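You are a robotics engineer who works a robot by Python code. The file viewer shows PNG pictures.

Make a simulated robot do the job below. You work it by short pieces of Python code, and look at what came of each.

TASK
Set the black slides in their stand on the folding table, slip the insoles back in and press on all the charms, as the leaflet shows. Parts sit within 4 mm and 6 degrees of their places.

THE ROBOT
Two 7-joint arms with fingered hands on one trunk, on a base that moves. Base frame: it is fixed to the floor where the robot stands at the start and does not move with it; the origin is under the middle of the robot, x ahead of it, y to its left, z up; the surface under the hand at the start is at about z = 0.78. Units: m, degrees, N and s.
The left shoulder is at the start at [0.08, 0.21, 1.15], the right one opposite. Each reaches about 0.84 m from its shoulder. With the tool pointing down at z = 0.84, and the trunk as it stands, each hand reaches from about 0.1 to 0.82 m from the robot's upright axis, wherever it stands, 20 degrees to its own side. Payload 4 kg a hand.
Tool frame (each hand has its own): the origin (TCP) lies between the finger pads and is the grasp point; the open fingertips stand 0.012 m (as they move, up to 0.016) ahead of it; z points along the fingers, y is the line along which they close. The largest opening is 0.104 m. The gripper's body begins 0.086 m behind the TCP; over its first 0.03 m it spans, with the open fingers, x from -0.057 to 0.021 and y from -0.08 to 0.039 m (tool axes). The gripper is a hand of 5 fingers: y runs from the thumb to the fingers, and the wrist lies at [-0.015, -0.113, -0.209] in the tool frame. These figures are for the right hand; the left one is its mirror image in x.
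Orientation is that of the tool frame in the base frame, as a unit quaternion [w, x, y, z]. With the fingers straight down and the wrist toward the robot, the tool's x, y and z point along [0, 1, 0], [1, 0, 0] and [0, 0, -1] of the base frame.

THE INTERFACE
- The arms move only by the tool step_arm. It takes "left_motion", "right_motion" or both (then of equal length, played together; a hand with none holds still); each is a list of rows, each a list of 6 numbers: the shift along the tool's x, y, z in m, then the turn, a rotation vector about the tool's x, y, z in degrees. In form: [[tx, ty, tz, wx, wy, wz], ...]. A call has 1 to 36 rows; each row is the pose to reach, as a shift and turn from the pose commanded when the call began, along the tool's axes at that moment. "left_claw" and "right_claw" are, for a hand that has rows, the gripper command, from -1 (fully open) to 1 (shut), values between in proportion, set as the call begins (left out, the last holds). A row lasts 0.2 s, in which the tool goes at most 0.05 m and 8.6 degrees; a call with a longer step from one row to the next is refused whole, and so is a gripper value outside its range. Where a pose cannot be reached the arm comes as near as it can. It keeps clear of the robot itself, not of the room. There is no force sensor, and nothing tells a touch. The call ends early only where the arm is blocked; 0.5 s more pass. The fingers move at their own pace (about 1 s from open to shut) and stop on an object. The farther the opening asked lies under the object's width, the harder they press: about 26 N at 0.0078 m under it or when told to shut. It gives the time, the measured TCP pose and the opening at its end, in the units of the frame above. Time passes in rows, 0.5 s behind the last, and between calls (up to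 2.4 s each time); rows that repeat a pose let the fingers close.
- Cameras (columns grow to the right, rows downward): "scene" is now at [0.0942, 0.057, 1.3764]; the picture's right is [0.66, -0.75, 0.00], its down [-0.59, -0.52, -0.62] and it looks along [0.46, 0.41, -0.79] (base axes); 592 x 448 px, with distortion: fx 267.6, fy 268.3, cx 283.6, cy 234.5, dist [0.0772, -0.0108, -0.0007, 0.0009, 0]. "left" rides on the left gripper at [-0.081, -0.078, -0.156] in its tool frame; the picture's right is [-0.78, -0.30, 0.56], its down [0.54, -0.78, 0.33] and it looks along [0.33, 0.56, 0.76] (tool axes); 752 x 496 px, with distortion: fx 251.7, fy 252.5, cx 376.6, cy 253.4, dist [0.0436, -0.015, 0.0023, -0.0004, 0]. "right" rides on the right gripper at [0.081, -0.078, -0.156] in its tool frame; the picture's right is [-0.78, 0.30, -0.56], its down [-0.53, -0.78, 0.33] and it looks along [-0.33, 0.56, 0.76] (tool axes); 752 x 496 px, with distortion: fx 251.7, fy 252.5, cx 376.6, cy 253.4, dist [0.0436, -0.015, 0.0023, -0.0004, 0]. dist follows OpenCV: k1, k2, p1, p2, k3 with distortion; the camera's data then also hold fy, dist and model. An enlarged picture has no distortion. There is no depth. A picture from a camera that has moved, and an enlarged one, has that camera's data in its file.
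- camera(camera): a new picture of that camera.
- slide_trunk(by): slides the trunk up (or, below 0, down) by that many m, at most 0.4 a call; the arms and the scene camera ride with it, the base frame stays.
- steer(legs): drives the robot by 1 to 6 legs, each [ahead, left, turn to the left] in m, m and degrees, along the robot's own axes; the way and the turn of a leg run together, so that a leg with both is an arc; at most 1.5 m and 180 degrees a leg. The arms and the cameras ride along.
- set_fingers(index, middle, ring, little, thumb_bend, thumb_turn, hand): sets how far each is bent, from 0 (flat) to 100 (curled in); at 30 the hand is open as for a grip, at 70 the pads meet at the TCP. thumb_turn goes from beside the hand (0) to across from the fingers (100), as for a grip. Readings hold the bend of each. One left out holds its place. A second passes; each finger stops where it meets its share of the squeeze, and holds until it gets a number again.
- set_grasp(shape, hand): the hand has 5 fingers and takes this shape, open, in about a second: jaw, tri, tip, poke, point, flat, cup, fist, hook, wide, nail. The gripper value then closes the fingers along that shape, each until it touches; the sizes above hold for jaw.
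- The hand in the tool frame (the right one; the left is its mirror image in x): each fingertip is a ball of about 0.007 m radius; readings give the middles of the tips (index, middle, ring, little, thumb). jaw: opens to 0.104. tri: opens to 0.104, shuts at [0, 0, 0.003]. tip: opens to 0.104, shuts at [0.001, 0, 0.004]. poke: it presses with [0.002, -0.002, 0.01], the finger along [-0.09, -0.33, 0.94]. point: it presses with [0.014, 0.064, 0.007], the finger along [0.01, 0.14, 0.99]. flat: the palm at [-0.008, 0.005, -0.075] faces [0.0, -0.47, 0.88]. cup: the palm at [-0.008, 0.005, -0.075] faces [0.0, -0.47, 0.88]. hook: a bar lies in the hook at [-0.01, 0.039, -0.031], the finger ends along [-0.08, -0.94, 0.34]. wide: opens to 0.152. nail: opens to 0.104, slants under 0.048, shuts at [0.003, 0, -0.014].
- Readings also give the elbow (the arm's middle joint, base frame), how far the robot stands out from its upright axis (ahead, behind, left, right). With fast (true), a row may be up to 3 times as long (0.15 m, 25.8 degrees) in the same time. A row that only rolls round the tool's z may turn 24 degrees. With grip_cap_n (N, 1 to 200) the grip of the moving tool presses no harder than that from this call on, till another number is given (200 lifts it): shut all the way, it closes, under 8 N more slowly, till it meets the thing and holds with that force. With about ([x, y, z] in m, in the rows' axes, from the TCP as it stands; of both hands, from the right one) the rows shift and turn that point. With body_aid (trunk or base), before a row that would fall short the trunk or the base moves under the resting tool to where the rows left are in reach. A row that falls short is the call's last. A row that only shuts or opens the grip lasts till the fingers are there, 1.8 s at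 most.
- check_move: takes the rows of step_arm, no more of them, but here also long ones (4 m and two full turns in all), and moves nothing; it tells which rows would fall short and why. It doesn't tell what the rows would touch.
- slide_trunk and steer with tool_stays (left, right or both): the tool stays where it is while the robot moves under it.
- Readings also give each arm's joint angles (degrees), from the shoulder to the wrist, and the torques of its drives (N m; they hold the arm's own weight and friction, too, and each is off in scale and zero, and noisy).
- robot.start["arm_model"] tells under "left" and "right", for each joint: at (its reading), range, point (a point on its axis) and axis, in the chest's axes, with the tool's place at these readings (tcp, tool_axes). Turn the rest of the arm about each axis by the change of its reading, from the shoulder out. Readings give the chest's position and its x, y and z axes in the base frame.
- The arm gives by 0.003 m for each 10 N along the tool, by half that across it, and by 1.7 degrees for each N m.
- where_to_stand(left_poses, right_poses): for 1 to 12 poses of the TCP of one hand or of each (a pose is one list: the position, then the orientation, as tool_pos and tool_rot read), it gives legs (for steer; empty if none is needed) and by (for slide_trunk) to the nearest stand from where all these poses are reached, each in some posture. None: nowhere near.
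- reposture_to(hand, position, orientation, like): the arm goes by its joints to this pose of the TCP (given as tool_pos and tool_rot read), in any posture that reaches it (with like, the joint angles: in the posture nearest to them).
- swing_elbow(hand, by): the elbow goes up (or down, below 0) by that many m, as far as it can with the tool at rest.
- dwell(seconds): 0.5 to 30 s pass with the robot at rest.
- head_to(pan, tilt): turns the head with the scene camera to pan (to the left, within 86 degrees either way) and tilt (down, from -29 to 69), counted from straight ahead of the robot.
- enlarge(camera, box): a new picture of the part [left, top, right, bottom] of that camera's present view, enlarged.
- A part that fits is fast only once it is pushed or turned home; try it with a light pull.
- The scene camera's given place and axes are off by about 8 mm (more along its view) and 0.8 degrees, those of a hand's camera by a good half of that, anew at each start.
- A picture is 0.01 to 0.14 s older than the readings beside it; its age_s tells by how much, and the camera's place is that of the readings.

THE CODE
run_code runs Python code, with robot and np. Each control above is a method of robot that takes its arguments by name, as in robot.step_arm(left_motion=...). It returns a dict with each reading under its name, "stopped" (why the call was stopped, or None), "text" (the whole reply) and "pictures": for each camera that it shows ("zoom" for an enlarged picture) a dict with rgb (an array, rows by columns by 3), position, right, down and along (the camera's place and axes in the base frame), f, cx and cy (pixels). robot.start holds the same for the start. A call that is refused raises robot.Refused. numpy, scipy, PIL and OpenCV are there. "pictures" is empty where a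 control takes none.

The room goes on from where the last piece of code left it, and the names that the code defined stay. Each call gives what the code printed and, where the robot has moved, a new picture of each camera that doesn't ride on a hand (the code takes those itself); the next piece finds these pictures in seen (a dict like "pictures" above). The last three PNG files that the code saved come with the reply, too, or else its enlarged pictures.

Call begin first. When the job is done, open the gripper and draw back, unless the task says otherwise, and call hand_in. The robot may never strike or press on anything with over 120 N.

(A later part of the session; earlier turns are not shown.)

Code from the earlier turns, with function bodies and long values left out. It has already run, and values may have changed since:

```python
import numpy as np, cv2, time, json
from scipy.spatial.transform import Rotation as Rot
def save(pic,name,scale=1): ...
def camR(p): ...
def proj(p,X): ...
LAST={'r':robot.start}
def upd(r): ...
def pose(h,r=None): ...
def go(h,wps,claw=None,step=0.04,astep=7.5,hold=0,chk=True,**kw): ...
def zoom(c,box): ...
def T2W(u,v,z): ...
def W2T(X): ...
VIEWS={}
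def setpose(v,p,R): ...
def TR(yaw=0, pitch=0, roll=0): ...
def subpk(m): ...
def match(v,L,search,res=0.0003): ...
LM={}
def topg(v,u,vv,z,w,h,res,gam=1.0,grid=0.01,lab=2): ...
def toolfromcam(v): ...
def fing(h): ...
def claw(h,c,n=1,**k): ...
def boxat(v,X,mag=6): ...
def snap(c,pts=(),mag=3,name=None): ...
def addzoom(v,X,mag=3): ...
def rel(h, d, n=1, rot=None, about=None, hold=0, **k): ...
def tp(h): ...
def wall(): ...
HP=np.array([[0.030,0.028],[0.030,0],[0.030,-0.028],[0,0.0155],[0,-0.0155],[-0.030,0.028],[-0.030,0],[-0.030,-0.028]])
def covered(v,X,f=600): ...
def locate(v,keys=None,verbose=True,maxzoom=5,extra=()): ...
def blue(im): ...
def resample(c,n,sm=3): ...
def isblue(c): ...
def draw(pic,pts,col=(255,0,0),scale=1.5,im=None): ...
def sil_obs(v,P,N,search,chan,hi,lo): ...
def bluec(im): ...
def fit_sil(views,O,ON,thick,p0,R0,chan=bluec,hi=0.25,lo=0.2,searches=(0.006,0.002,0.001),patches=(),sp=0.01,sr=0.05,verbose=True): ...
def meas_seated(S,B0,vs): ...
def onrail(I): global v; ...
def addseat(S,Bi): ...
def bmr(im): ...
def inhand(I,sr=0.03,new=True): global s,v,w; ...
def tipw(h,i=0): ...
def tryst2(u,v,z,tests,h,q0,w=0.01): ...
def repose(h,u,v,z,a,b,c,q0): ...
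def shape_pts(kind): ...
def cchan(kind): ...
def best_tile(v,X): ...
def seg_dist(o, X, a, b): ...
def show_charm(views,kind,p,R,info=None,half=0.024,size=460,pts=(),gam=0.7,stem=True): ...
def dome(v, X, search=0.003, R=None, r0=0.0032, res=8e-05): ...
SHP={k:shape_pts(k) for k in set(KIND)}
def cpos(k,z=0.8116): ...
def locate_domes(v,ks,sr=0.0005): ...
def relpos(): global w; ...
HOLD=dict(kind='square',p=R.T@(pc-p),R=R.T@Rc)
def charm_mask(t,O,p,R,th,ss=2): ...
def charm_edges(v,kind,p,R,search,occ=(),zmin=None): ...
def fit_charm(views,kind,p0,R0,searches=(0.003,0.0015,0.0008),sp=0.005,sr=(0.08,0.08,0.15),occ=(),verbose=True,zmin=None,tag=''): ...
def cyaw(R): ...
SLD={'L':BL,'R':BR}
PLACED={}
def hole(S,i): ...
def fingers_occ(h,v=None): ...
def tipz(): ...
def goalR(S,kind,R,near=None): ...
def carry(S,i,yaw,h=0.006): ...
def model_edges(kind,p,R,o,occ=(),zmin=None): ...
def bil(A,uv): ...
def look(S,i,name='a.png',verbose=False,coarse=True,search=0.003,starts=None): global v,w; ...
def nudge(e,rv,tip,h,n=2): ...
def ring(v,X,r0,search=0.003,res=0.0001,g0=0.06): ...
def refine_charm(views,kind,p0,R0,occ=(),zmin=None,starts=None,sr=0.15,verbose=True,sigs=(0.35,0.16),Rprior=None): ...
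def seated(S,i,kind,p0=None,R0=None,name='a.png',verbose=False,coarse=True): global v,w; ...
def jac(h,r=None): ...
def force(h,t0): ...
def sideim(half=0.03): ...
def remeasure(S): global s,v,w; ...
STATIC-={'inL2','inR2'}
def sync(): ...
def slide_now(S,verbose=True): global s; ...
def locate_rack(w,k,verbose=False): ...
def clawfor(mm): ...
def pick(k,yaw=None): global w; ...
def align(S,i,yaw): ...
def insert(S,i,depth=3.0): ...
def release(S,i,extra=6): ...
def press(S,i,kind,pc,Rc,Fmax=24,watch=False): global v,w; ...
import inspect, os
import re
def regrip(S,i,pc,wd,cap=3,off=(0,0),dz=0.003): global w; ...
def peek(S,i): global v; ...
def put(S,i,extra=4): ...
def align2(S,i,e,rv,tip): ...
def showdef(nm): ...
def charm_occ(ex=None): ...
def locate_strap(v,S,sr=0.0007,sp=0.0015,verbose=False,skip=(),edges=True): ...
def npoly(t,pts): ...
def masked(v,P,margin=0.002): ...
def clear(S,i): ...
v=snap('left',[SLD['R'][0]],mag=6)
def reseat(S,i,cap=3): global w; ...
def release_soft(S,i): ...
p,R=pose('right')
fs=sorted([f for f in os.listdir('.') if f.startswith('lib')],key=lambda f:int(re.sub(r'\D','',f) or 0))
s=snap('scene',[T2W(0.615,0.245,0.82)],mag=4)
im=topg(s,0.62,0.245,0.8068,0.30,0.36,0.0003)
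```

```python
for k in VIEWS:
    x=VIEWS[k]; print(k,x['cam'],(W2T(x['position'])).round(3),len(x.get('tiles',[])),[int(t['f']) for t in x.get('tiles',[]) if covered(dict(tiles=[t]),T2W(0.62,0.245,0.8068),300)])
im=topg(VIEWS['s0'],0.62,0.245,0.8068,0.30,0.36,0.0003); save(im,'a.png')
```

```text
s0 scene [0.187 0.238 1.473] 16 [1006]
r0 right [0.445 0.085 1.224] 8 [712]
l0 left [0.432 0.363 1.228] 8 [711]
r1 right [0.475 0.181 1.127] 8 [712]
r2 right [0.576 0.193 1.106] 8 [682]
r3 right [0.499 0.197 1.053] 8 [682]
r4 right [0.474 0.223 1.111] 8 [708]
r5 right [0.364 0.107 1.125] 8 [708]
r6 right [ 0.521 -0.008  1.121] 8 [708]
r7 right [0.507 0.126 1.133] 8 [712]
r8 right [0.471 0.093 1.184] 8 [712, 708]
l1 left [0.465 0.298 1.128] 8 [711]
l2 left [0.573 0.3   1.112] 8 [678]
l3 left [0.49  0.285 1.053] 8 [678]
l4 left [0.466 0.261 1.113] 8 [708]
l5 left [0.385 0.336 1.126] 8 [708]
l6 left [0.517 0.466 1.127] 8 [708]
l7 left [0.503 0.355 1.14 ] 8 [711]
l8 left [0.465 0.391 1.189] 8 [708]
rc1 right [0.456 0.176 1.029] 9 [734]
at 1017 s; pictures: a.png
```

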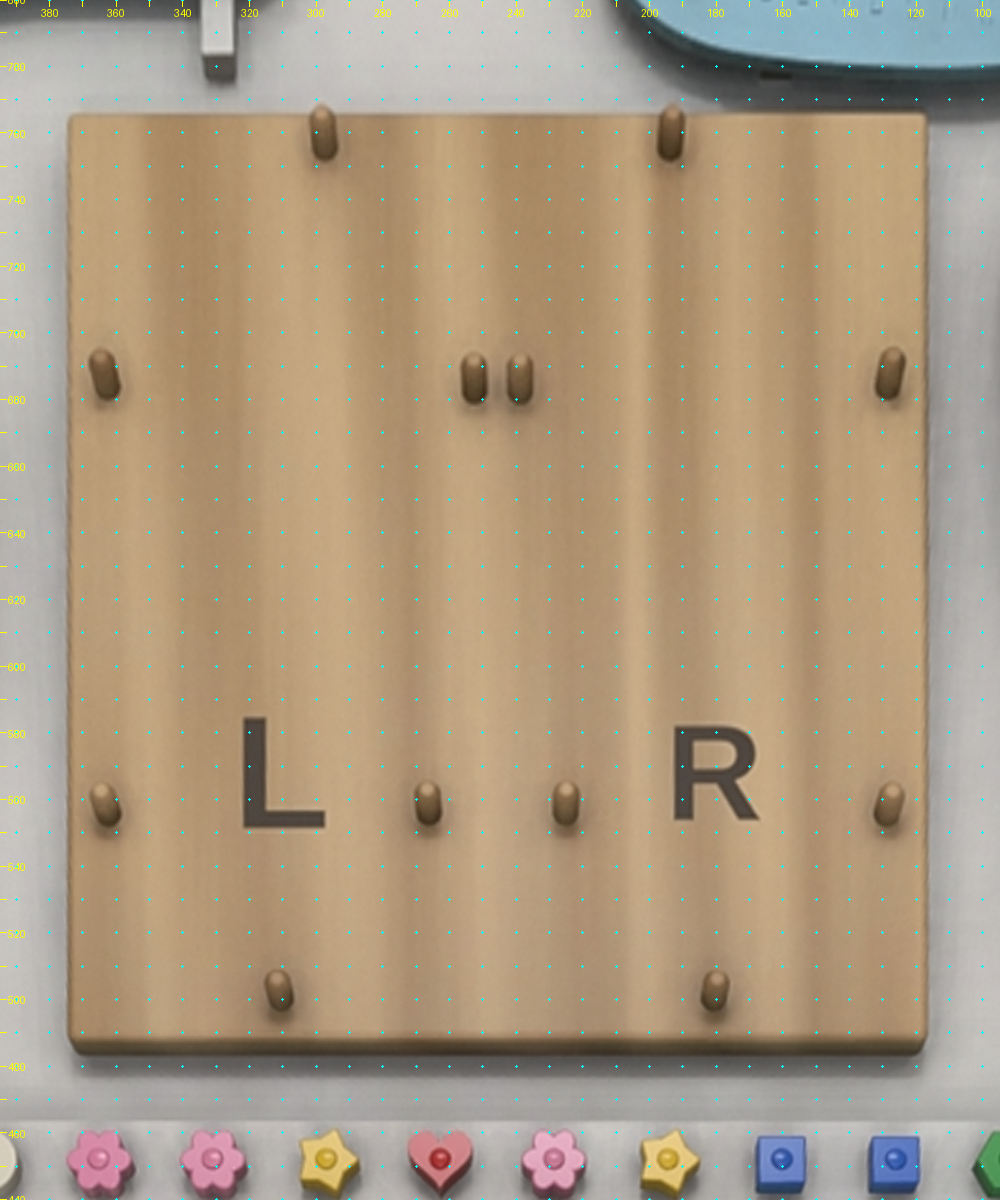

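```python
src='''
WD={'square':14.2,'hex':17.2,'flower':17.0,'star':15.0,'round':19.0,'heart':16.0}
def fingerplan(S,i,yaws):
    d=PLACED[(S,i)]; out=[]
    own=SHP[d['kind']][0]@d['R'].T+d['p']; oth=np.vstack([SHP[x['kind']][0]@x['R'].T+x['p'] for k,x in PLACED.items() if k!=(S,i)])
    for y in yaws:
        R=TR(y); ax=R[:,1]; r=[]
        for sg in (1,-1):
            ss=np.arange(0.025,0.005,-0.0001); ds=np.array([np.linalg.norm(own[:,:2]-(d['p']+sg*s_*ax)[:2],axis=1).min() for s_ in ss]); r.append(ss[np.argmax(ds<0.007)])
        cl=min(np.linalg.norm(oth[:,:2]-(d['p']+sg*(r_+0.002)*ax)[:2],axis=1).min() for sg,r_ in zip((1,-1),r))
        out.append((y,round(cl*1000,1),round((r[0]+r[1])*1000-14,1),round((r[0]-r[1])*500,1)))
    return out
'''
open('lib36.py','w').write(src); exec(src)
cand={'square':[0,90],'hex':[-30,30,90,0,60],'flower':[-30,30,0,60],'star':[-54,-36,-18,0,18,36,54],'round':[-45,-30,-15,0,15,30,45,55,65],'heart':[-45,-20,0,20,45,60]}
for k,d in sorted(PLACED.items()): print(k,d['kind'],fingerplan(*k,cand[d['kind']]))
```

```text
('L', 0) square [(0, np.float64(9.6), np.float64(14.0), np.float64(0.0)), (90, np.float64(3.7), np.float64(14.0), np.float64(0.0))]
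('L', 1) flower [(-30, np.float64(6.8), np.float64(17.2), np.float64(0.0)), (30, np.float64(7.6), np.float64(17.2), np.float64(0.0)), (0, np.float64(9.3), np.float64(19.0), np.float64(0.0)), (60, np.float64(5.8), np.float64(19.0), np.float64(0.0))]
('L', 2) star [(-54, np.float64(7.1), np.float64(17.5), np.float64(-0.0)), (-36, np.float64(5.3), np.float64(16.6), np.float64(-1.6)), (-18, np.float64(6.3), np.float64(17.4), np.float64(0.1)), (0, np.float64(9.9), np.float64(16.5), np.float64(1.5)), (18, np.float64(12.1), np.float64(17.5), np.float64(-0.0)), (36, np.float64(13.7), np.float64(16.5), np.float64(-1.5)), (54, np.float64(8.3), np.float64(17.4), np.float64(0.0))]
('L', 3) round [(-45, np.float64(7.9), np.float64(18.8), np.float64(0.0)), (-30, np.float64(5.4), np.float64(18.8), np.float64(0.0)), (-15, np.float64(5.9), np.float64(18.8), np.float64(0.0)), (0, np.float64(7.3), np.float64(18.8), np.float64(0.0)), (15, np.float64(5.0), np.float64(18.8), np.float64(0.0)), (30, np.float64(6.5), np.float64(18.8), np.float64(0.0)), (45, np.float64(7.3), np.float64(18.8), np.float64(0.0)), (55, np.float64(9.2), np.float64(18.8), np.float64(0.0)), (65, np.float64(7.0), np.float64(18.8), np.float64(0.0))]
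('L', 4) hex [(-30, np.float64(7.8), np.float64(17.0), np.float64(0.0)), (30, np.float64(5.0), np.float64(17.0), np.float64(0.0)), (90, np.float64(4.0), np.float64(17.0), np.float64(0.0)), (0, np.float64(6.6), np.float64(19.6), np.float64(0.0)), (60, np.float64(8.5), np.float64(19.6), np.float64(0.0))]
('L', 5) flower [(-30, np.float64(5.9), np.float64(17.2), np.float64(0.0)), (30, np.float64(15.8), np.float64(17.2), np.float64(0.0)), (0, np.float64(7.1), np.float64(18.8), np.float64(0.0)), (60, np.float64(6.8), np.float64(18.8), np.float64(0.0))]
('L', 6) star [(-54, np.float64(6.1), np.float64(17.5), np.float64(0.4)), (-36, np.float64(9.2), np.float64(16.8), np.float64(-1.5)), (-18, np.float64(8.2), np.float64(17.3), np.float64(-0.3)), (0, np.float64(9.1), np.float64(16.7), np.float64(1.4)), (18, np.float64(6.9), np.float64(17.4), np.float64(0.4)), (36, np.float64(8.6), np.float64(16.6), np.float64(-1.4)), (54, np.float64(7.3), np.float64(17.4), np.float64(-0.4))]
('L', 7) heart [(-45, np.float64(9.5), np.float64(16.2), np.float64(-2.4)), (-20, np.float64(14.2), np.float64(17.4), np.float64(-1.7)), (0, np.float64(8.4), np.float64(17.9), np.float64(-0.1)), (20, np.float64(4.8), np.float64(17.6), np.float64(1.5)), (45, np.float64(5.9), np.float64(16.3), np.float64(2.4)), (60, np.float64(7.1), np.float64(15.9), np.float64(2.0))]
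('R', 0) flower [(-30, np.float64(15.9), np.float64(16.8), np.float64(0.0)), (30, np.float64(6.2), np.float64(16.8), np.float64(0.0)), (0, np.float64(7.7), np.float64(19.0), np.float64(0.0)), (60, np.float64(6.6), np.float64(19.0), np.float64(0.0))]
('R', 1) star [(-54, np.float64(6.7), np.float64(17.4), np.float64(0.4)), (-36, np.float64(6.4), np.float64(16.8), np.float64(-1.5)), (-18, np.float64(7.5), np.float64(17.3), np.float64(-0.3)), (0, np.float64(11.5), np.float64(16.7), np.float64(1.4)), (18, np.float64(7.4), np.float64(17.3), np.float64(0.3)), (36, np.float64(6.1), np.float64(16.6), np.float64(-1.4)), (54, np.float64(6.7), np.float64(17.4), np.float64(-0.4))]
('R', 2) heart [(-45, np.float64(6.8), np.float64(16.2), np.float64(-2.4)), (-20, np.float64(3.8), np.float64(17.4), np.float64(-1.6)), (0, np.float64(7.8), np.float64(18.0), np.float64(0.0)), (20, np.float64(13.9), np.float64(17.4), np.float64(1.6)), (45, np.float64(11.3), np.float64(16.2), np.float64(2.4)), (60, np.float64(6.3), np.float64(15.9), np.float64(1.9))]
('R', 3) hex [(-30, np.float64(5.9), np.float64(17.0), np.float64(0.0)), (30, np.float64(6.0), np.float64(17.0), np.float64(0.0)), (90, np.float64(4.0), np.float64(17.0), np.float64(0.0)), (0, np.float64(7.5), np.float64(19.6), np.float64(0.0)), (60, np.float64(8.0), np.float64(19.6), np.float64(0.0))]
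('R', 4) round [(-45, np.float64(8.1), np.float64(18.8), np.float64(0.0)), (-30, np.float64(4.5), np.float64(18.8), np.float64(0.0)), (-15, np.float64(3.8), np.float64(18.8), np.float64(0.0)), (0, np.float64(6.5), np.float64(18.8), np.float64(0.0)), (15, np.float64(6.0), np.float64(18.8), np.float64(0.0)), (30, np.float64(5.2), np.float64(18.8), np.float64(0.0)), (45, np.float64(7.5), np.float64(18.8), np.float64(0.0)), (55, np.float64(9.3), np.float64(18.8), np.float64(0.0)), (65, np.float64(6.5), np.float64(18.8), np.float64(0.0))]
('R', 5) star [(-54, np.float64(7.8), np.float64(17.4), np.float64(-0.4)), (-36, np.float64(8.0), np.float64(16.7), np.float64(-1.4)), (-18, np.float64(6.0), np.float64(17.4), np.float64(0.4)), (0, np.float64(7.5), np.float64(16.6), np.float64(1.4)), (18, np.float64(12.7), np.float64(17.3), np.float64(-0.3)), (36, np.float64(12.9), np.float64(16.7), np.float64(-1.4)), (54, np.float64(7.5), np.float64(17.4), np.float64(0.3))]
('R', 6) square [(0, np.float64(11.4), np.float64(14.0), np.float64(0.0)), (90, np.float64(3.4), np.float64(14.0), np.float64(0.0))]
('R', 7) flower [(-30, np.float64(14.8), np.float64(16.6), np.float64(0.0)), (30, np.float64(6.0), np.float64(16.6), np.float64(0.0)), (0, np.float64(7.5), np.float64(19.0), np.float64(0.0)), (60, np.float64(5.3), np.float64(19.0), np.float64(0.0))]
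at 1017 s; pictures: none, as the robot has not moved
```

```python
def domefit(x,S):
    A=[];B=[];I=[]
    for i in range(8):
        X=PLACED[(S,i)]['p']
        if not covered(x,X,900) or masked(x,X)[0]: continue
        Y,sc=dome(x,X,search=0.003)
        if sc>0.45: A.append(HP[i]); B.append(W2T(Y)[:2]); I.append((i,round(float(sc),2)))
    A=np.array(A);B=np.array(B)
    if len(A)<4: print(S,'few',I); return
    M=np.linalg.lstsq(np.c_[A,np.ones(len(A))],B,rcond=None)[0]; a=A-A.mean(0); b=B-B.mean(0); z=(a[:,0]-1j*a[:,1])@(b[:,0]+1j*b[:,1])/(a**2).sum()
    r=(b[:,0]+1j*b[:,1])-z*(a[:,0]+1j*a[:,1])
    print(S,x['cam'],'yaw %.2f scale %.4f'%(np.degrees(np.angle(z)),abs(z)),[(i,sc,round(c.real*1000,2),round(c.imag*1000,2)) for (i,sc),c in zip(I,r.tolist())])
for S in 'LR':
    s=snap('scene',[SLD[S][0]],mag=6); locate(s,verbose=False,maxzoom=2); domefit(s,S)
go('right',[(T2W(0.60,0.15,0.96),TR(10),0.03),(T2W(0.765,0.15,0.96),TR(10),0.03)],hold=1)
w=snap('right',[SLD['R'][0]],mag=6); addzoom(w,SLD['L'][0],6); domefit(w,'R'); domefit(w,'L'); print(W2T(w['position']).round(3))
save(np.vstack([t['rgb'] for t in w['tiles']]),'a.png')
```

```text
L scene yaw 1.89 scale 0.9977 [(0, 0.7, -0.15, -0.04), (1, 0.63, -0.02, -0.03), (2, 0.66, -0.03, -0.05), (3, 0.62, 0.22, 0.28), (4, 0.81, -0.01, -0.05), (5, 0.7, -0.01, -0.03), (6, 0.77, 0.01, -0.04), (7, 0.9, -0.0, -0.05)]
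R scene yaw 0.01 scale 0.9970 [(0, 0.64, -0.02, 0.02), (1, 0.66, 0.01, -0.03), (2, 0.75, -0.05, -0.01), (3, 0.81, -0.03, 0.02), (4, 0.63, 0.04, -0.03), (5, 0.77, 0.03, 0.04), (6, 0.84, -0.03, 0.0), (7, 0.71, 0.05, -0.03)]
R few [(3, 0.6), (4, 0.46)]
L few [(4, 0.46)]
[0.68  0.218 1.114]
at 1020 s; pictures: scene, a.png
```

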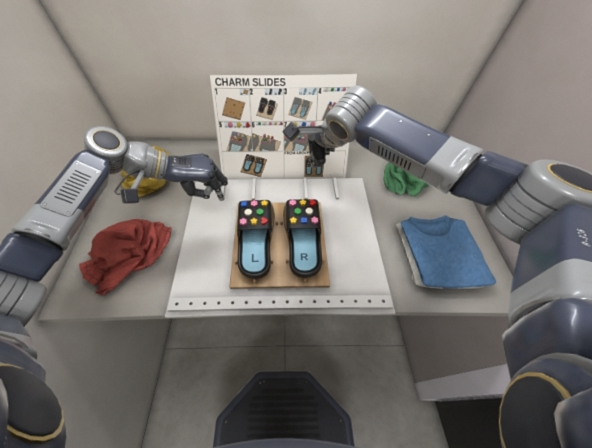

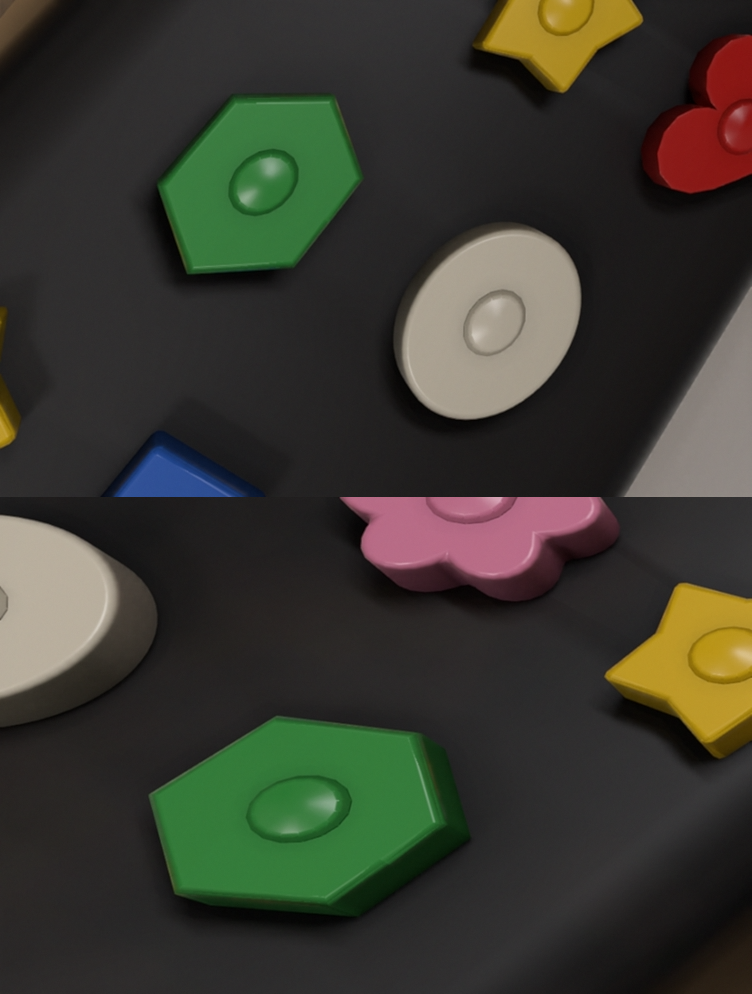

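```python
src='''
def domefit(x,S,show=True):
    A=[];B=[];I=[]
    for i in range(8):
        X=PLACED[(S,i)]['p']
        if not covered(x,X,900) or masked(x,X)[0]: continue
        Y,sc=dome(x,X,search=0.003)
        if sc>0.45: A.append(HP[i][0]+1j*HP[i][1]); q=W2T(Y); B.append(q[0]+1j*q[1]); I.append(i)
    A=np.array(A);B=np.array(B)
    if len(A)<5: print(S,'few',I); return
    m=np.ones(len(A),bool)
    for it in range(3):
        c=np.linalg.lstsq(np.c_[A,np.ones(len(A))][m],B[m],rcond=None)[0]; r=B-c[0]*A-c[1]
        j=np.argmax(np.abs(r)*m)
        if abs(r[j])>0.00012 and it<2: m[j]=False
    print(S,x['cam'],'yaw %.2f'%np.degrees(np.angle(c[0])),' '.join('%d:(%.2f,%.2f)'%(i,z.real*1000,z.imag*1000) for i,z in zip(I,r)))
def flow(a,b,S,i):
    out={}
    for j in range(8):
        X=PLACED[(S,j)]['p']; ta=a['tiles'][0]; tb=b['tiles'][0]; uv=proj(ta,X); ppm=ta['f']/((X-a['position'])@camR(a)[:,2])/1000; h=int((3.8 if j==i else 7)*ppm); sr=int(4*ppm); x,y=np.round(uv).astype(int); H,W=ta['rgb'].shape[:2]
        if masked(a,X)[0] and j!=i: continue
        if not(h+sr<x<W-h-sr and h+sr<y<H-h-sr): continue
        T=ta['rgb'][y-h:y+h+1,x-h:x+h+1].astype(np.float32); I=tb['rgb'][y-h-sr:y+h+sr+1,x-h-sr:x+h+sr+1].astype(np.float32)
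        ii,jj,sc=subpk(cv2.matchTemplate(I,T,cv2.TM_CCOEFF_NORMED)); out[j]=(round(float((ii-sr)/ppm),1),round(float((jj-sr)/ppm),1),round(float(sc),2))
    return out
def resnap(x):
    y=dict(x); y['tiles']=[zoom(x['cam'],x['box'])]; return y
def pulltest(S,i,yaw,lift=0.003):
    global w,v
    d=PLACED[(S,i)]; y,cl,wd,off=fingerplan(S,i,[yaw])[0]; Rt=TR(yaw); p,R=pose('right')
    if LAST['r']['right_shape']!='tip':
        if p[2]<0.925: rel('right',[0,0,0.93-p[2]],n=3)
        upd(robot.set_grasp(shape='tip',hand='right'))
    go('right',[(d['p']+[0,0,0.04],Rt,0.03)],claw=clawfor(wd+4),hold=1,grip_cap_n=200)
    p,R=pose('right'); rel('right',W2T(d['p']+[0,0,0.028]-p),n=2,hold=1,rot=W2T(Rot.from_matrix(Rt@R.T).as_rotvec(degrees=True)))
    goal=d['p']+[0,0,0.0025]+Rt[:,1]*off/1000
    def err():
        global w
        w=snap('right',[hole(S,i)],mag=6); addzoom(w,SLD[S][0],4); locate_strap(w,S)
        p,R=toolfromcam(w); return W2T(goal-p-R@np.array([0.0005,-0.0005,0]))
    e=err(); rel('right',e+[0,0,0.012],n=3,hold=1)
    for it in range(3):
        e=err()
        if np.hypot(*e[:2])<0.0009: break
        rel('right',e*[0.75,0.75,1]+[0,0,0.011],n=2,hold=1)
    rel('right',e*[0.6,0.6,1],n=4,hold=1); e=err(); print('  at grip',(e*1000).round(1))
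    claw('right',1,n=3,grip_cap_n=3); fing('right')
    A=[]
    for c in ('left','right'):
        x=snap(c); x['box']=boxat(x,d['p']*0.6+0.4*SLD[S][0],6 if c=='left' else 5); x['tiles'].append(zoom(c,x['box'])); setpose(x,x['position'],camR(x)); A.append(x)
    rel('right',[0,0,lift],n=3,hold=1); B=[resnap(x) for x in A]
    for a,b in zip(A,B): print('  ',a['cam'],flow(a,b,S,i))
    rel('right',[0,0,-lift],n=3,hold=1); claw('right',clawfor(wd+3),n=3); rel('right',[0,0,0.012],n=3); rel('right',[0,0,0.028],n=3,hold=1)
    ims=[]
    for a,b in zip(A,B):
        x,y=np.round(proj(a['tiles'][0],d['p'])).astype(int); x=int(np.clip(x,120,752-120)); y=int(np.clip(y,120,496-120))
        ims+=[cv2.resize((255*(t['tiles'][0]['rgb'][y-120:y+120,x-120:x+120]/255.)**0.75).astype(np.uint8),(360,360),interpolation=cv2.INTER_CUBIC) for t in (a,b)]
    return np.hstack(ims)
'''
open('lib37.py','w').write(src); exec(src)
go('right',[(T2W(0.47,0.17,0.95),TR(10),0.03)],hold=1)
p,R=pose('left'); go('left',[(p+T2W(0,0.06,0),R,0.02),(p+T2W(0,0.085,-0.04),R,0.02)],hold=1); print(tp('left'),wall())
for S in 'LR':
    s=snap('scene',[SLD[S][0]],mag=6); locate(s,verbose=False,maxzoom=2); domefit(s,S)
save(pulltest('L',3,55),'a.png')
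```

```text
!! right stopped None err mm [-3.7 -0.7  2.6]
left T=[671.7 478.9 902.7] ypr=[-80.2  22.3  -0.1] open=0.2 (0.102, 0.139)
L scene yaw 1.92 0:(-0.08,-0.01) 1:(0.02,-0.00) 2:(0.04,-0.02) 3:(0.26,0.32) 4:(-0.01,-0.03) 5:(0.03,0.04) 6:(0.02,0.01) 7:(-0.01,-0.00)
R scene yaw 0.01 0:(-0.01,0.02) 1:(0.02,-0.01) 2:(-0.07,0.01) 3:(0.02,-0.01) 4:(0.04,-0.02) 5:(-0.01,0.02) 6:(-0.03,0.02) 7:(0.03,-0.03)
  at grip [-0.7  0.7 -0.9]
right tip 0.0171 [64.0, 96.0, 98.0, 99.0, 64.0, 100.0] [ -0.1  14.8   3.9  -8.1  -3.1 -52.6 -24.3  -5.4 -60.2 -36.2  -7.2 -66.5  -0.3 -15.6   3.2]
   left {0: (-0.0, -0.0, 0.97), 1: (-1.0, -1.6, 0.99), 2: (0.1, -0.0, 0.97), 3: (-1.1, -1.5, 0.96), 4: (-0.2, 0.2, 0.85), 5: (0.0, 0.0, 1.0), 6: (0.0, 0.0, 1.0), 7: (0.0, 0.0, 1.0)}
   right {0: (-0.7, 0.7, 0.93), 3: (0.0, 0.1, 0.96), 5: (-0.2, 0.9, 0.99), 6: (-0.3, 0.7, 0.99)}
at 1039 s; pictures: scene, a.png
```

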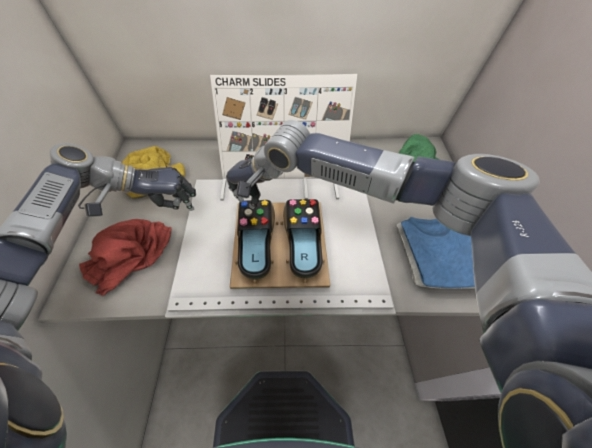

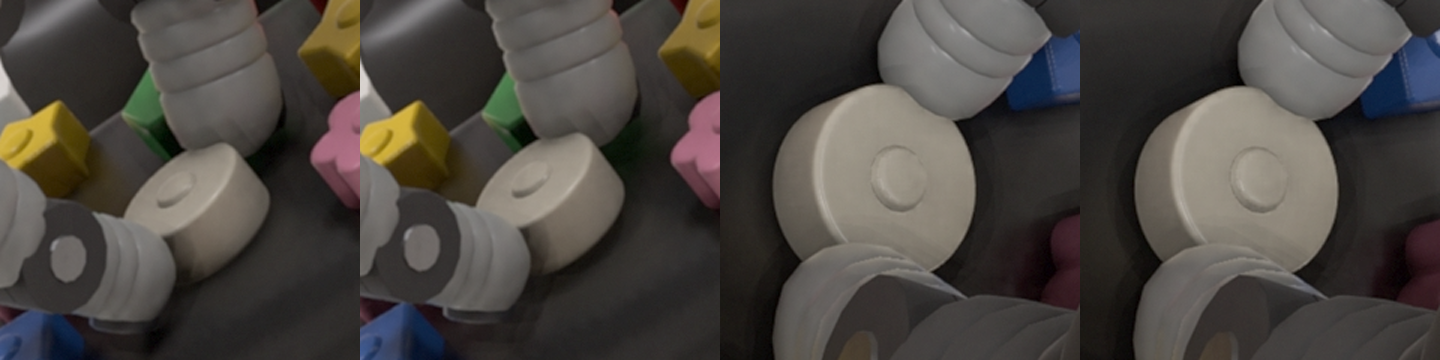

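```python
d=PLACED[('L',3)]; p,R=pose('right'); rel('right',[0,0,0.004],n=4,hold=1,rot=W2T(Rot.from_matrix(TR(25)@R.T).as_rotvec(degrees=True)))
src=open('lib32.py').read().replace("range(8)","range(10)").replace("tot>0.025","tot>0.033"); open('lib38.py','w').write(src); exec(src)
press('L',3,'round',d['p'],d['R'],Fmax=35); save(HOLD['im'],'a.png')
def park():
    p,R=pose('right'); go('right',[(np.r_[p[:2],0.935],R,0.03),(T2W(0.45,0.17,0.935),TR(5),0.03)],hold=1)
def survey():
    global s
    for S in 'LR':
        slide_now(S); domefit(s,S)
park(); survey()
```

```text
press ['6N@1.0,0.8,1.1', '11N@0.1,0.6,-0.3', '17N@0.2,2.4,-1.1', '22N@1.2,1.5,-1.6', '29N@1.2,1.6,-2.0', '33N@1.3,1.9,-2.6', '38N@-0.6,1.1,-1.7'] tip [-0.6  1.1 -1.7]
  L3 round head [-0.07  0.05  9.02] turn [ 0.7  0.4 -0. ] q [0.72 0.72 0.17] (7, 36)
slide L [669.88 314.64] yaw 1.96 n=8 maxerr 0.19
L scene yaw 1.95 0:(-0.09,-0.03) 1:(0.02,-0.00) 2:(0.02,-0.02) 3:(0.01,0.02) 4:(0.03,-0.00) 5:(0.01,0.04) 6:(0.02,0.01) 7:(-0.02,-0.02)
slide R [671.32 181.65] yaw 0.05 n=8 maxerr 0.13
R scene yaw 0.05 0:(-0.02,0.01) 1:(0.01,-0.01) 2:(-0.04,-0.01) 3:(-0.02,-0.00) 4:(0.02,-0.02) 5:(0.01,0.03) 6:(-0.03,0.03) 7:(0.05,-0.03)
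at 1054 s; pictures: scene, a.png
```

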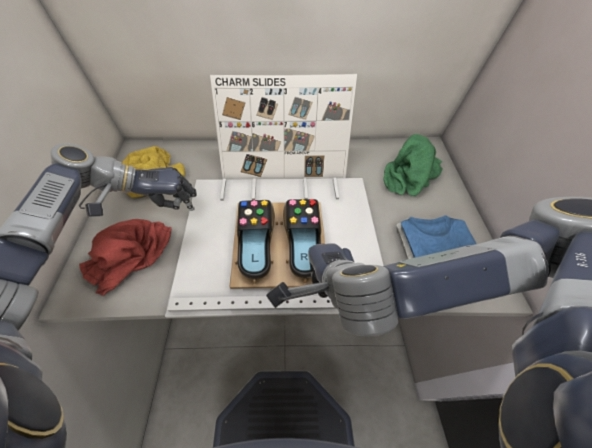

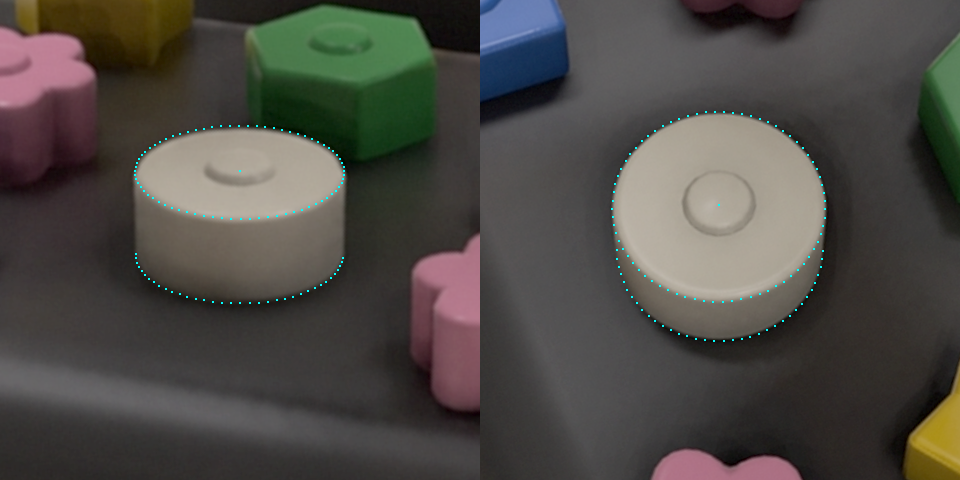

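```python
ims=[]
for i,y in ((3,55),(5,30),(6,0)):
    print('L',i); ims.append(pulltest('L',i,y))
save(np.vstack(ims),'a.png'); park(); survey()
```

```text
L 3
!! right stopped None err mm [2.6 4.3 1.1]
  at grip [-0.1 -0.1 -0.9]
right tip 0.0146 [63.0, 95.0, 97.0, 98.0, 65.0, 100.0] [ -0.1  14.7   4.7  -8.9  -3.2 -50.6 -24.9  -6.3 -59.1 -36.5  -7.7 -64.2   0.  -15.1   3.3]
   left {0: (0.2, -0.9, 0.98), 1: (0.3, -2.3, 0.97), 2: (0.5, -0.9, 0.86), 3: (0.3, -1.0, 0.98), 4: (0.2, -0.9, 0.92), 5: (0.3, -0.9, 1.0), 6: (0.3, -0.8, 0.99), 7: (0.4, -0.8, 1.0)}
   right {0: (-0.5, 0.4, 0.92), 3: (-0.6, 0.2, 0.94), 5: (-0.4, 0.3, 0.99), 6: (-0.5, 0.1, 0.99)}
L 5
  at grip [ 2.  -0.1 -0.2]
right tip 0.0119 [63.0, 96.0, 98.0, 99.0, 65.0, 100.0] [  1.   13.9   4.5  -8.6  -3.2 -52.8 -24.8  -7.  -59.2 -36.5  -8.6 -66.3  -0.1 -15.1   3. ]
   left {0: (-0.0, -0.4, 1.0), 1: (0.0, -0.2, 1.0), 2: (0.1, -0.3, 0.98), 3: (-0.4, -0.7, 0.98), 4: (0.0, -0.3, 0.98), 5: (-0.0, -0.4, 0.99), 6: (-0.1, -0.1, 0.98), 7: (0.0, -0.2, 0.97)}
   right {5: (-0.4, 0.3, 0.94)}
L 6
  at grip [ 0.2  0.8 -0.5]
right tip 0.0165 [64.0, 96.0, 98.0, 99.0, 64.0, 100.0] [  1.   14.2   3.4  -8.1  -3.6 -52.  -25.   -6.7 -58.6 -35.5  -8.1 -65.5   1.  -16.1   4.1]
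   left {0: (-0.4, -0.1, 1.0), 1: (-0.4, -0.2, 1.0), 2: (-0.4, -0.2, 0.98), 3: (-0.4, -0.2, 1.0), 4: (-0.8, -1.1, 0.96), 5: (-0.5, -0.2, 1.0), 6: (-0.6, -0.2, 0.98), 7: (-0.7, -0.2, 0.99)}
   right {3: (-0.1, -0.5, 0.99), 5: (0.1, -0.7, 0.99), 6: (-0.0, -0.7, 0.96)}
slide L [670.08 314.64] yaw 2.01 n=8 maxerr 0.22
L scene yaw 1.98 0:(-0.18,0.01) 1:(-0.01,0.00) 2:(0.02,0.00) 3:(-0.01,0.01) 4:(-0.02,0.00) 5:(0.01,-0.00) 6:(0.04,-0.01) 7:(-0.03,-0.01)
slide R [671.29 181.67] yaw 0.05 n=8 maxerr 0.19
R scene yaw 0.05 0:(0.01,0.01) 1:(0.03,-0.01) 2:(-0.08,0.01) 3:(-0.04,0.01) 4:(0.03,-0.02) 5:(0.01,0.04) 6:(-0.01,-0.00) 7:(0.05,-0.04)
at 1096 s; pictures: scene, a.png
```

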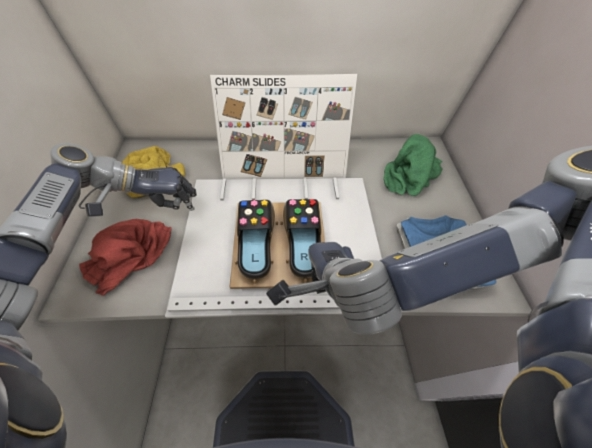

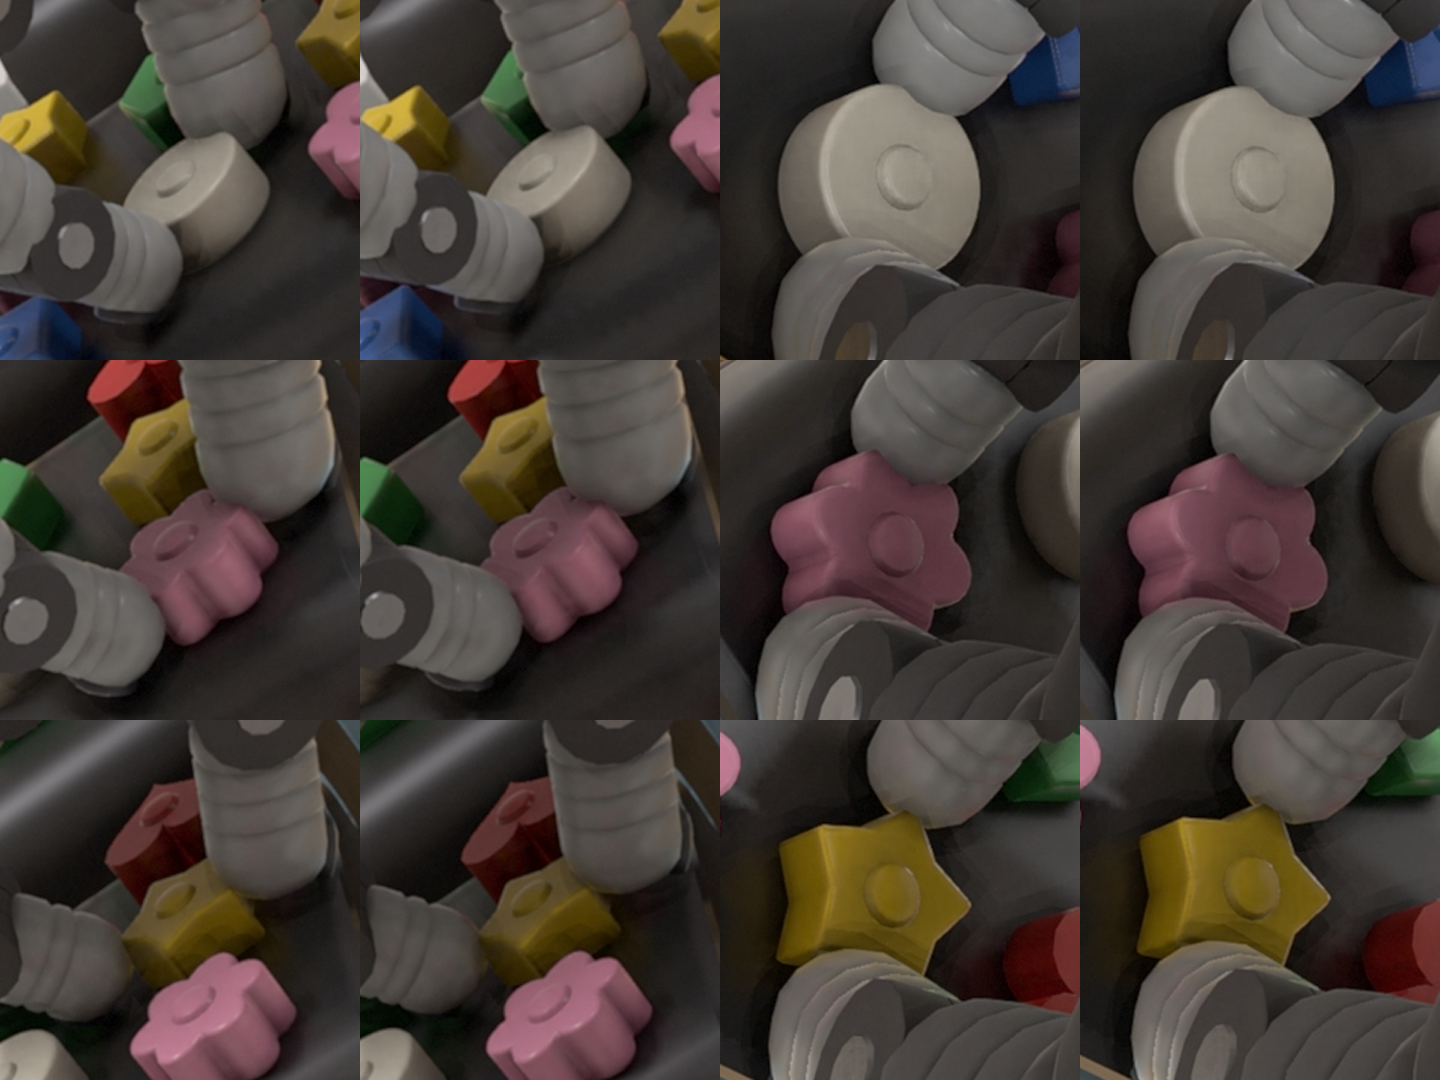

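```python
ims=[]
for i,y in ((0,0),(2,18),(7,-20),(4,60)):
    print('L',i); ims.append(pulltest('L',i,y,lift=0.004))
save(np.vstack(ims),'a.png'); park(); survey()
```

```text
L 0
  at grip [ 0.   0.2 -0.7]
right tip 0.0099 [66.0, 97.0, 98.0, 99.0, 66.0, 100.0] [  1.   12.    3.9  -9.   -3.3 -53.4 -25.2  -5.3 -59.5 -35.9  -7.1 -65.7   0.  -14.5   2.7]
   left {0: (-1.1, -1.1, 0.98), 1: (-1.3, -1.4, 0.86), 2: (-1.7, -1.8, 0.99), 3: (-0.9, -0.8, 0.99), 4: (-0.9, -0.7, 1.0), 5: (-0.8, -0.8, 1.0), 6: (-0.8, -0.6, 1.0)}
   right {0: (-0.2, -0.1, 0.98), 3: (-0.4, -0.1, 0.99)}
L 2
  at grip [ 0.   0.1 -1. ]
right tip 0.0137 [64.0, 95.0, 97.0, 98.0, 64.0, 100.0] [  0.5  13.2   3.9  -7.3  -3.1 -50.1 -24.1  -6.5 -59.5 -35.6  -8.5 -64.6   0.3 -16.    3.2]
   left {0: (-1.3, -0.4, 0.99), 1: (-1.4, -0.7, 0.99), 2: (-1.5, -0.9, 0.98), 3: (-1.3, -0.4, 1.0), 4: (-1.4, -0.7, 0.99), 5: (-1.2, 0.0, 0.99), 6: (-1.2, -0.3, 1.0), 7: (-1.3, -0.6, 0.99)}
   right {1: (-0.3, 0.2, 0.99), 2: (-0.3, 0.1, 0.97), 3: (-0.2, 0.1, 0.99), 4: (-0.4, -0.1, 0.98)}
L 7
  at grip [-1.2 -0.9 -1.5]
right tip 0.0127 [65.0, 96.0, 98.0, 99.0, 65.0, 100.0] [  0.1  13.    2.9  -8.7  -3.6 -52.1 -25.5  -5.8 -60.3 -35.9  -7.3 -66.2  -0.1 -16.7   2.8]
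   left {1: (-0.7, -0.7, 0.99), 2: (-0.7, -1.0, 0.97), 3: (-0.7, -0.4, 1.0), 4: (-0.9, -0.9, 0.99), 5: (-0.7, -0.3, 1.0), 6: (-0.8, -0.8, 1.0), 7: (-1.0, -1.2, 0.98)}
   right {3: (-0.7, -0.1, 1.0), 4: (-0.7, -0.1, 0.99), 6: (-0.7, -0.3, 0.99), 7: (-0.6, -0.3, 0.96)}
L 4
  at grip [-0.4  0.3 -1.1]
right tip 0.0156 [63.0, 96.0, 98.0, 99.0, 65.0, 100.0] [  0.7  15.2   4.   -7.8  -4.5 -52.4 -24.9  -6.8 -59.2 -36.3  -8.2 -64.6   0.  -16.3   2.7]
   left {0: (-0.3, -0.3, 1.0), 1: (-0.7, -0.5, 0.98), 2: (-1.1, -1.2, 0.99), 3: (-0.2, -0.4, 0.99), 4: (-0.5, -0.7, 0.98), 5: (0.1, -0.4, 1.0), 6: (-0.2, -0.6, 1.0), 7: (-0.4, -0.8, 0.99)}
   right {3: (-0.7, -0.1, 0.99), 4: (-0.4, -0.3, 0.95), 6: (-0.5, -0.1, 0.99), 7: (-0.3, -0.2, 0.99)}
slide L [672.55 314.54] yaw 1.68 n=8 maxerr 0.16
L scene yaw 1.69 0:(-0.07,-0.02) 1:(0.02,0.01) 2:(-0.00,-0.01) 3:(0.05,0.03) 4:(0.02,-0.01) 5:(-0.00,0.01) 6:(0.04,-0.01) 7:(-0.05,-0.01)
slide R [671.31 181.82] yaw 0.03 n=8 maxerr 0.20
R scene yaw 0.03 0:(0.02,0.02) 1:(-0.01,0.00) 2:(-0.10,0.01) 3:(0.03,0.02) 4:(0.06,-0.03) 5:(-0.00,0.03) 6:(-0.04,-0.01) 7:(0.05,-0.03)
at 1146 s; pictures: scene, a.png
```

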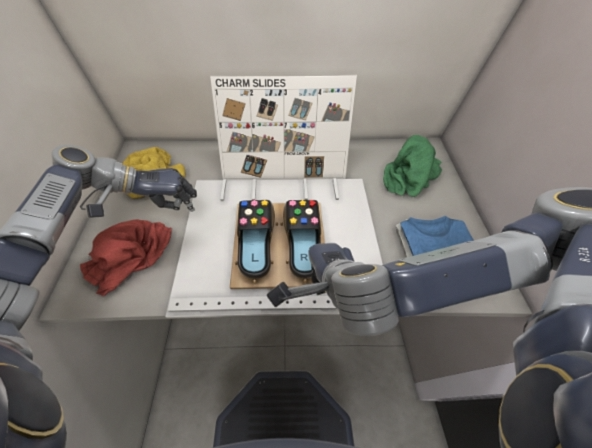

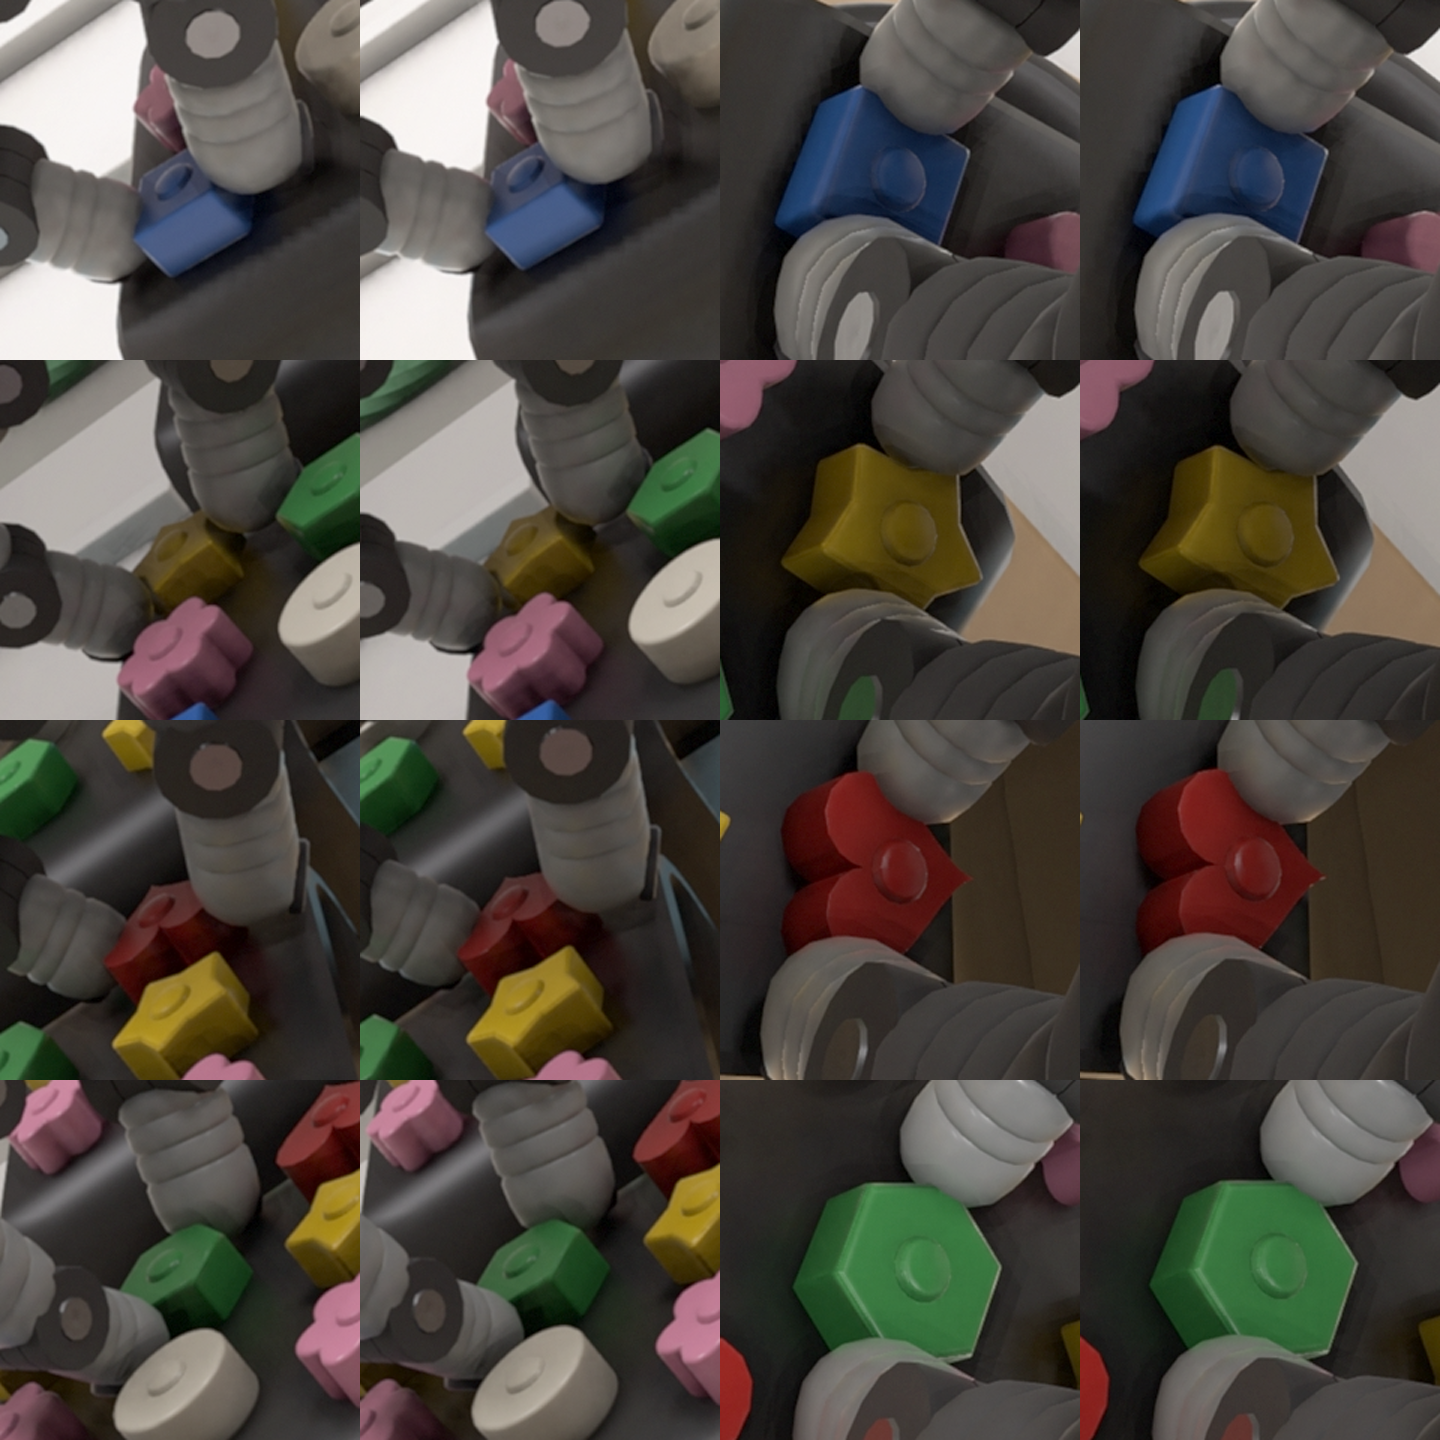

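```python
p,R=pose('left'); go('left',[(p+T2W(0,-0.03,0.04),R,0.02),(p+T2W(0,-0.08,0.04),R,0.02)],hold=1); print(tp('left'),wall())
upd(robot.swing_elbow(hand='right',by=-0.06)); print(LAST['r']['right_joint angles'],wall())
ims=[]
for i,y in ((0,-30),(1,0),(2,20),(4,55)):
    print('R',i); ims.append(pulltest('R',i,y,lift=0.004)); print(wall())
save(np.vstack(ims),'a.png'); park(); survey()
```

```text
left T=[670.2 398.7 943.7] ypr=[-80.   22.1  -0.1] open=0.2 (0.107, 0.154)
[37.9, 60.7, -107.8, 134.0, 19.5, -98.6, 87.1] (0.107, 0.154)
R 0
  at grip [-0.6 -1.  -1. ]
right tip 0.0117 [64.0, 96.0, 98.0, 99.0, 65.0, 100.0] [  1.7  14.4   3.5  -8.8  -3.4 -52.2 -24.7  -7.  -59.3 -36.2  -7.9 -65.2   0.6 -15.1   2.8]
   left {0: (-2.5, -2.3, 0.96), 1: (-3.0, -3.2, 0.99), 2: (-3.2, -3.6, 0.99), 3: (-2.0, -2.0, 0.95), 4: (-1.6, -1.4, 0.95), 5: (-1.9, -2.3, 0.99), 6: (-1.7, -1.5, 0.97), 7: (-1.5, -1.0, 0.99)}
   right {0: (-0.1, -0.2, 0.97)}
(0.106, 0.276)
R 1
!! right stopped None err mm [2.  0.6 2.2]
  at grip [-0.4 -0.3 -0.9]
right tip 0.0111 [63.0, 96.0, 98.0, 99.0, 64.0, 100.0] [  0.   13.4   5.3  -8.6  -3.2 -52.4 -25.   -6.5 -59.7 -35.7  -8.1 -66.   -0.2 -15.8   3.7]
   left {0: (0.1, 0.1, 0.99), 1: (-1.9, -2.6, 0.93), 2: (-0.8, 0.9, 0.91), 3: (0.1, 0.1, 0.99), 4: (0.1, 0.1, 1.0), 5: (0.1, 0.1, 1.0), 6: (0.1, 0.1, 1.0), 7: (0.1, 0.1, 1.0)}
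   right {0: (-1.9, 0.3, 0.99), 1: (-0.0, -0.3, 0.98), 3: (-1.9, -0.2, 0.97)}
(0.107, 0.197)
R 2
  at grip [-1.   0.5 -1. ]
right tip 0.0129 [65.0, 96.0, 98.0, 99.0, 64.0, 100.0] [  1.2  12.4   4.1  -8.   -2.3 -52.6 -25.1  -5.9 -60.2 -36.3  -7.2 -65.4   0.8 -16.1   3.7]
   left {0: (-0.1, 0.1, 0.99), 1: (-0.6, -0.6, 0.99), 2: (-0.9, -1.4, 0.99), 3: (-0.1, -0.2, 0.97), 4: (-0.9, -0.3, 0.96), 5: (0.1, 0.2, 0.99), 6: (-0.1, -0.4, 0.98), 7: (-0.4, -1.0, 0.99)}
   right {1: (-0.8, -0.1, 0.99), 2: (-0.5, -0.3, 0.97), 3: (-0.9, -0.2, 0.99), 4: (-0.8, -0.3, 0.99)}
(0.107, 0.154)
R 4
!! right stopped None err mm [ 2.7  1.4 -1. ]
  at grip [ 0.1 -0.2 -1.1]
right tip 0.0144 [64.0, 96.0, 98.0, 99.0, 63.0, 100.0] [  0.1  12.9   4.2  -8.9  -2.2 -51.8 -24.5  -6.6 -60.6 -36.4  -7.7 -66.   -0.4 -17.5   3.1]
   left {0: (-1.0, -1.4, 0.99), 1: (-1.0, -1.7, 0.99), 2: (-1.4, -2.1, 0.96), 3: (-0.9, -1.2, 0.98), 4: (-0.9, -1.6, 0.84), 5: (-0.6, -0.8, 1.0), 6: (-0.6, -1.2, 0.99), 7: (-0.7, -1.3, 0.99)}
   right {3: (-0.6, 0.4, 0.99), 4: (-0.6, 0.3, 0.95), 6: (-0.7, 0.2, 0.99), 7: (-0.8, 0.1, 0.99)}
(0.107, 0.139)
!! right stopped None err mm [-0.6  1.7 -3.1]
slide L [672.59 314.49] yaw 1.70 n=8 maxerr 0.18
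L scene yaw 1.70 0:(-0.08,-0.01) 1:(-0.02,-0.01) 2:(0.02,-0.02) 3:(0.03,0.03) 4:(0.02,-0.02) 5:(0.01,0.04) 6:(0.04,0.02) 7:(-0.02,-0.02)
slide R [673.19 181.09] yaw -0.31 n=8 maxerr 0.29
R scene yaw -0.25 0:(0.02,0.00) 1:(0.22,-0.34) 2:(-0.06,0.00) 3:(-0.01,0.02) 4:(0.04,-0.01) 5:(0.02,0.03) 6:(-0.08,-0.02) 7:(0.07,-0.02)
at 1200 s; pictures: scene, a.png
```

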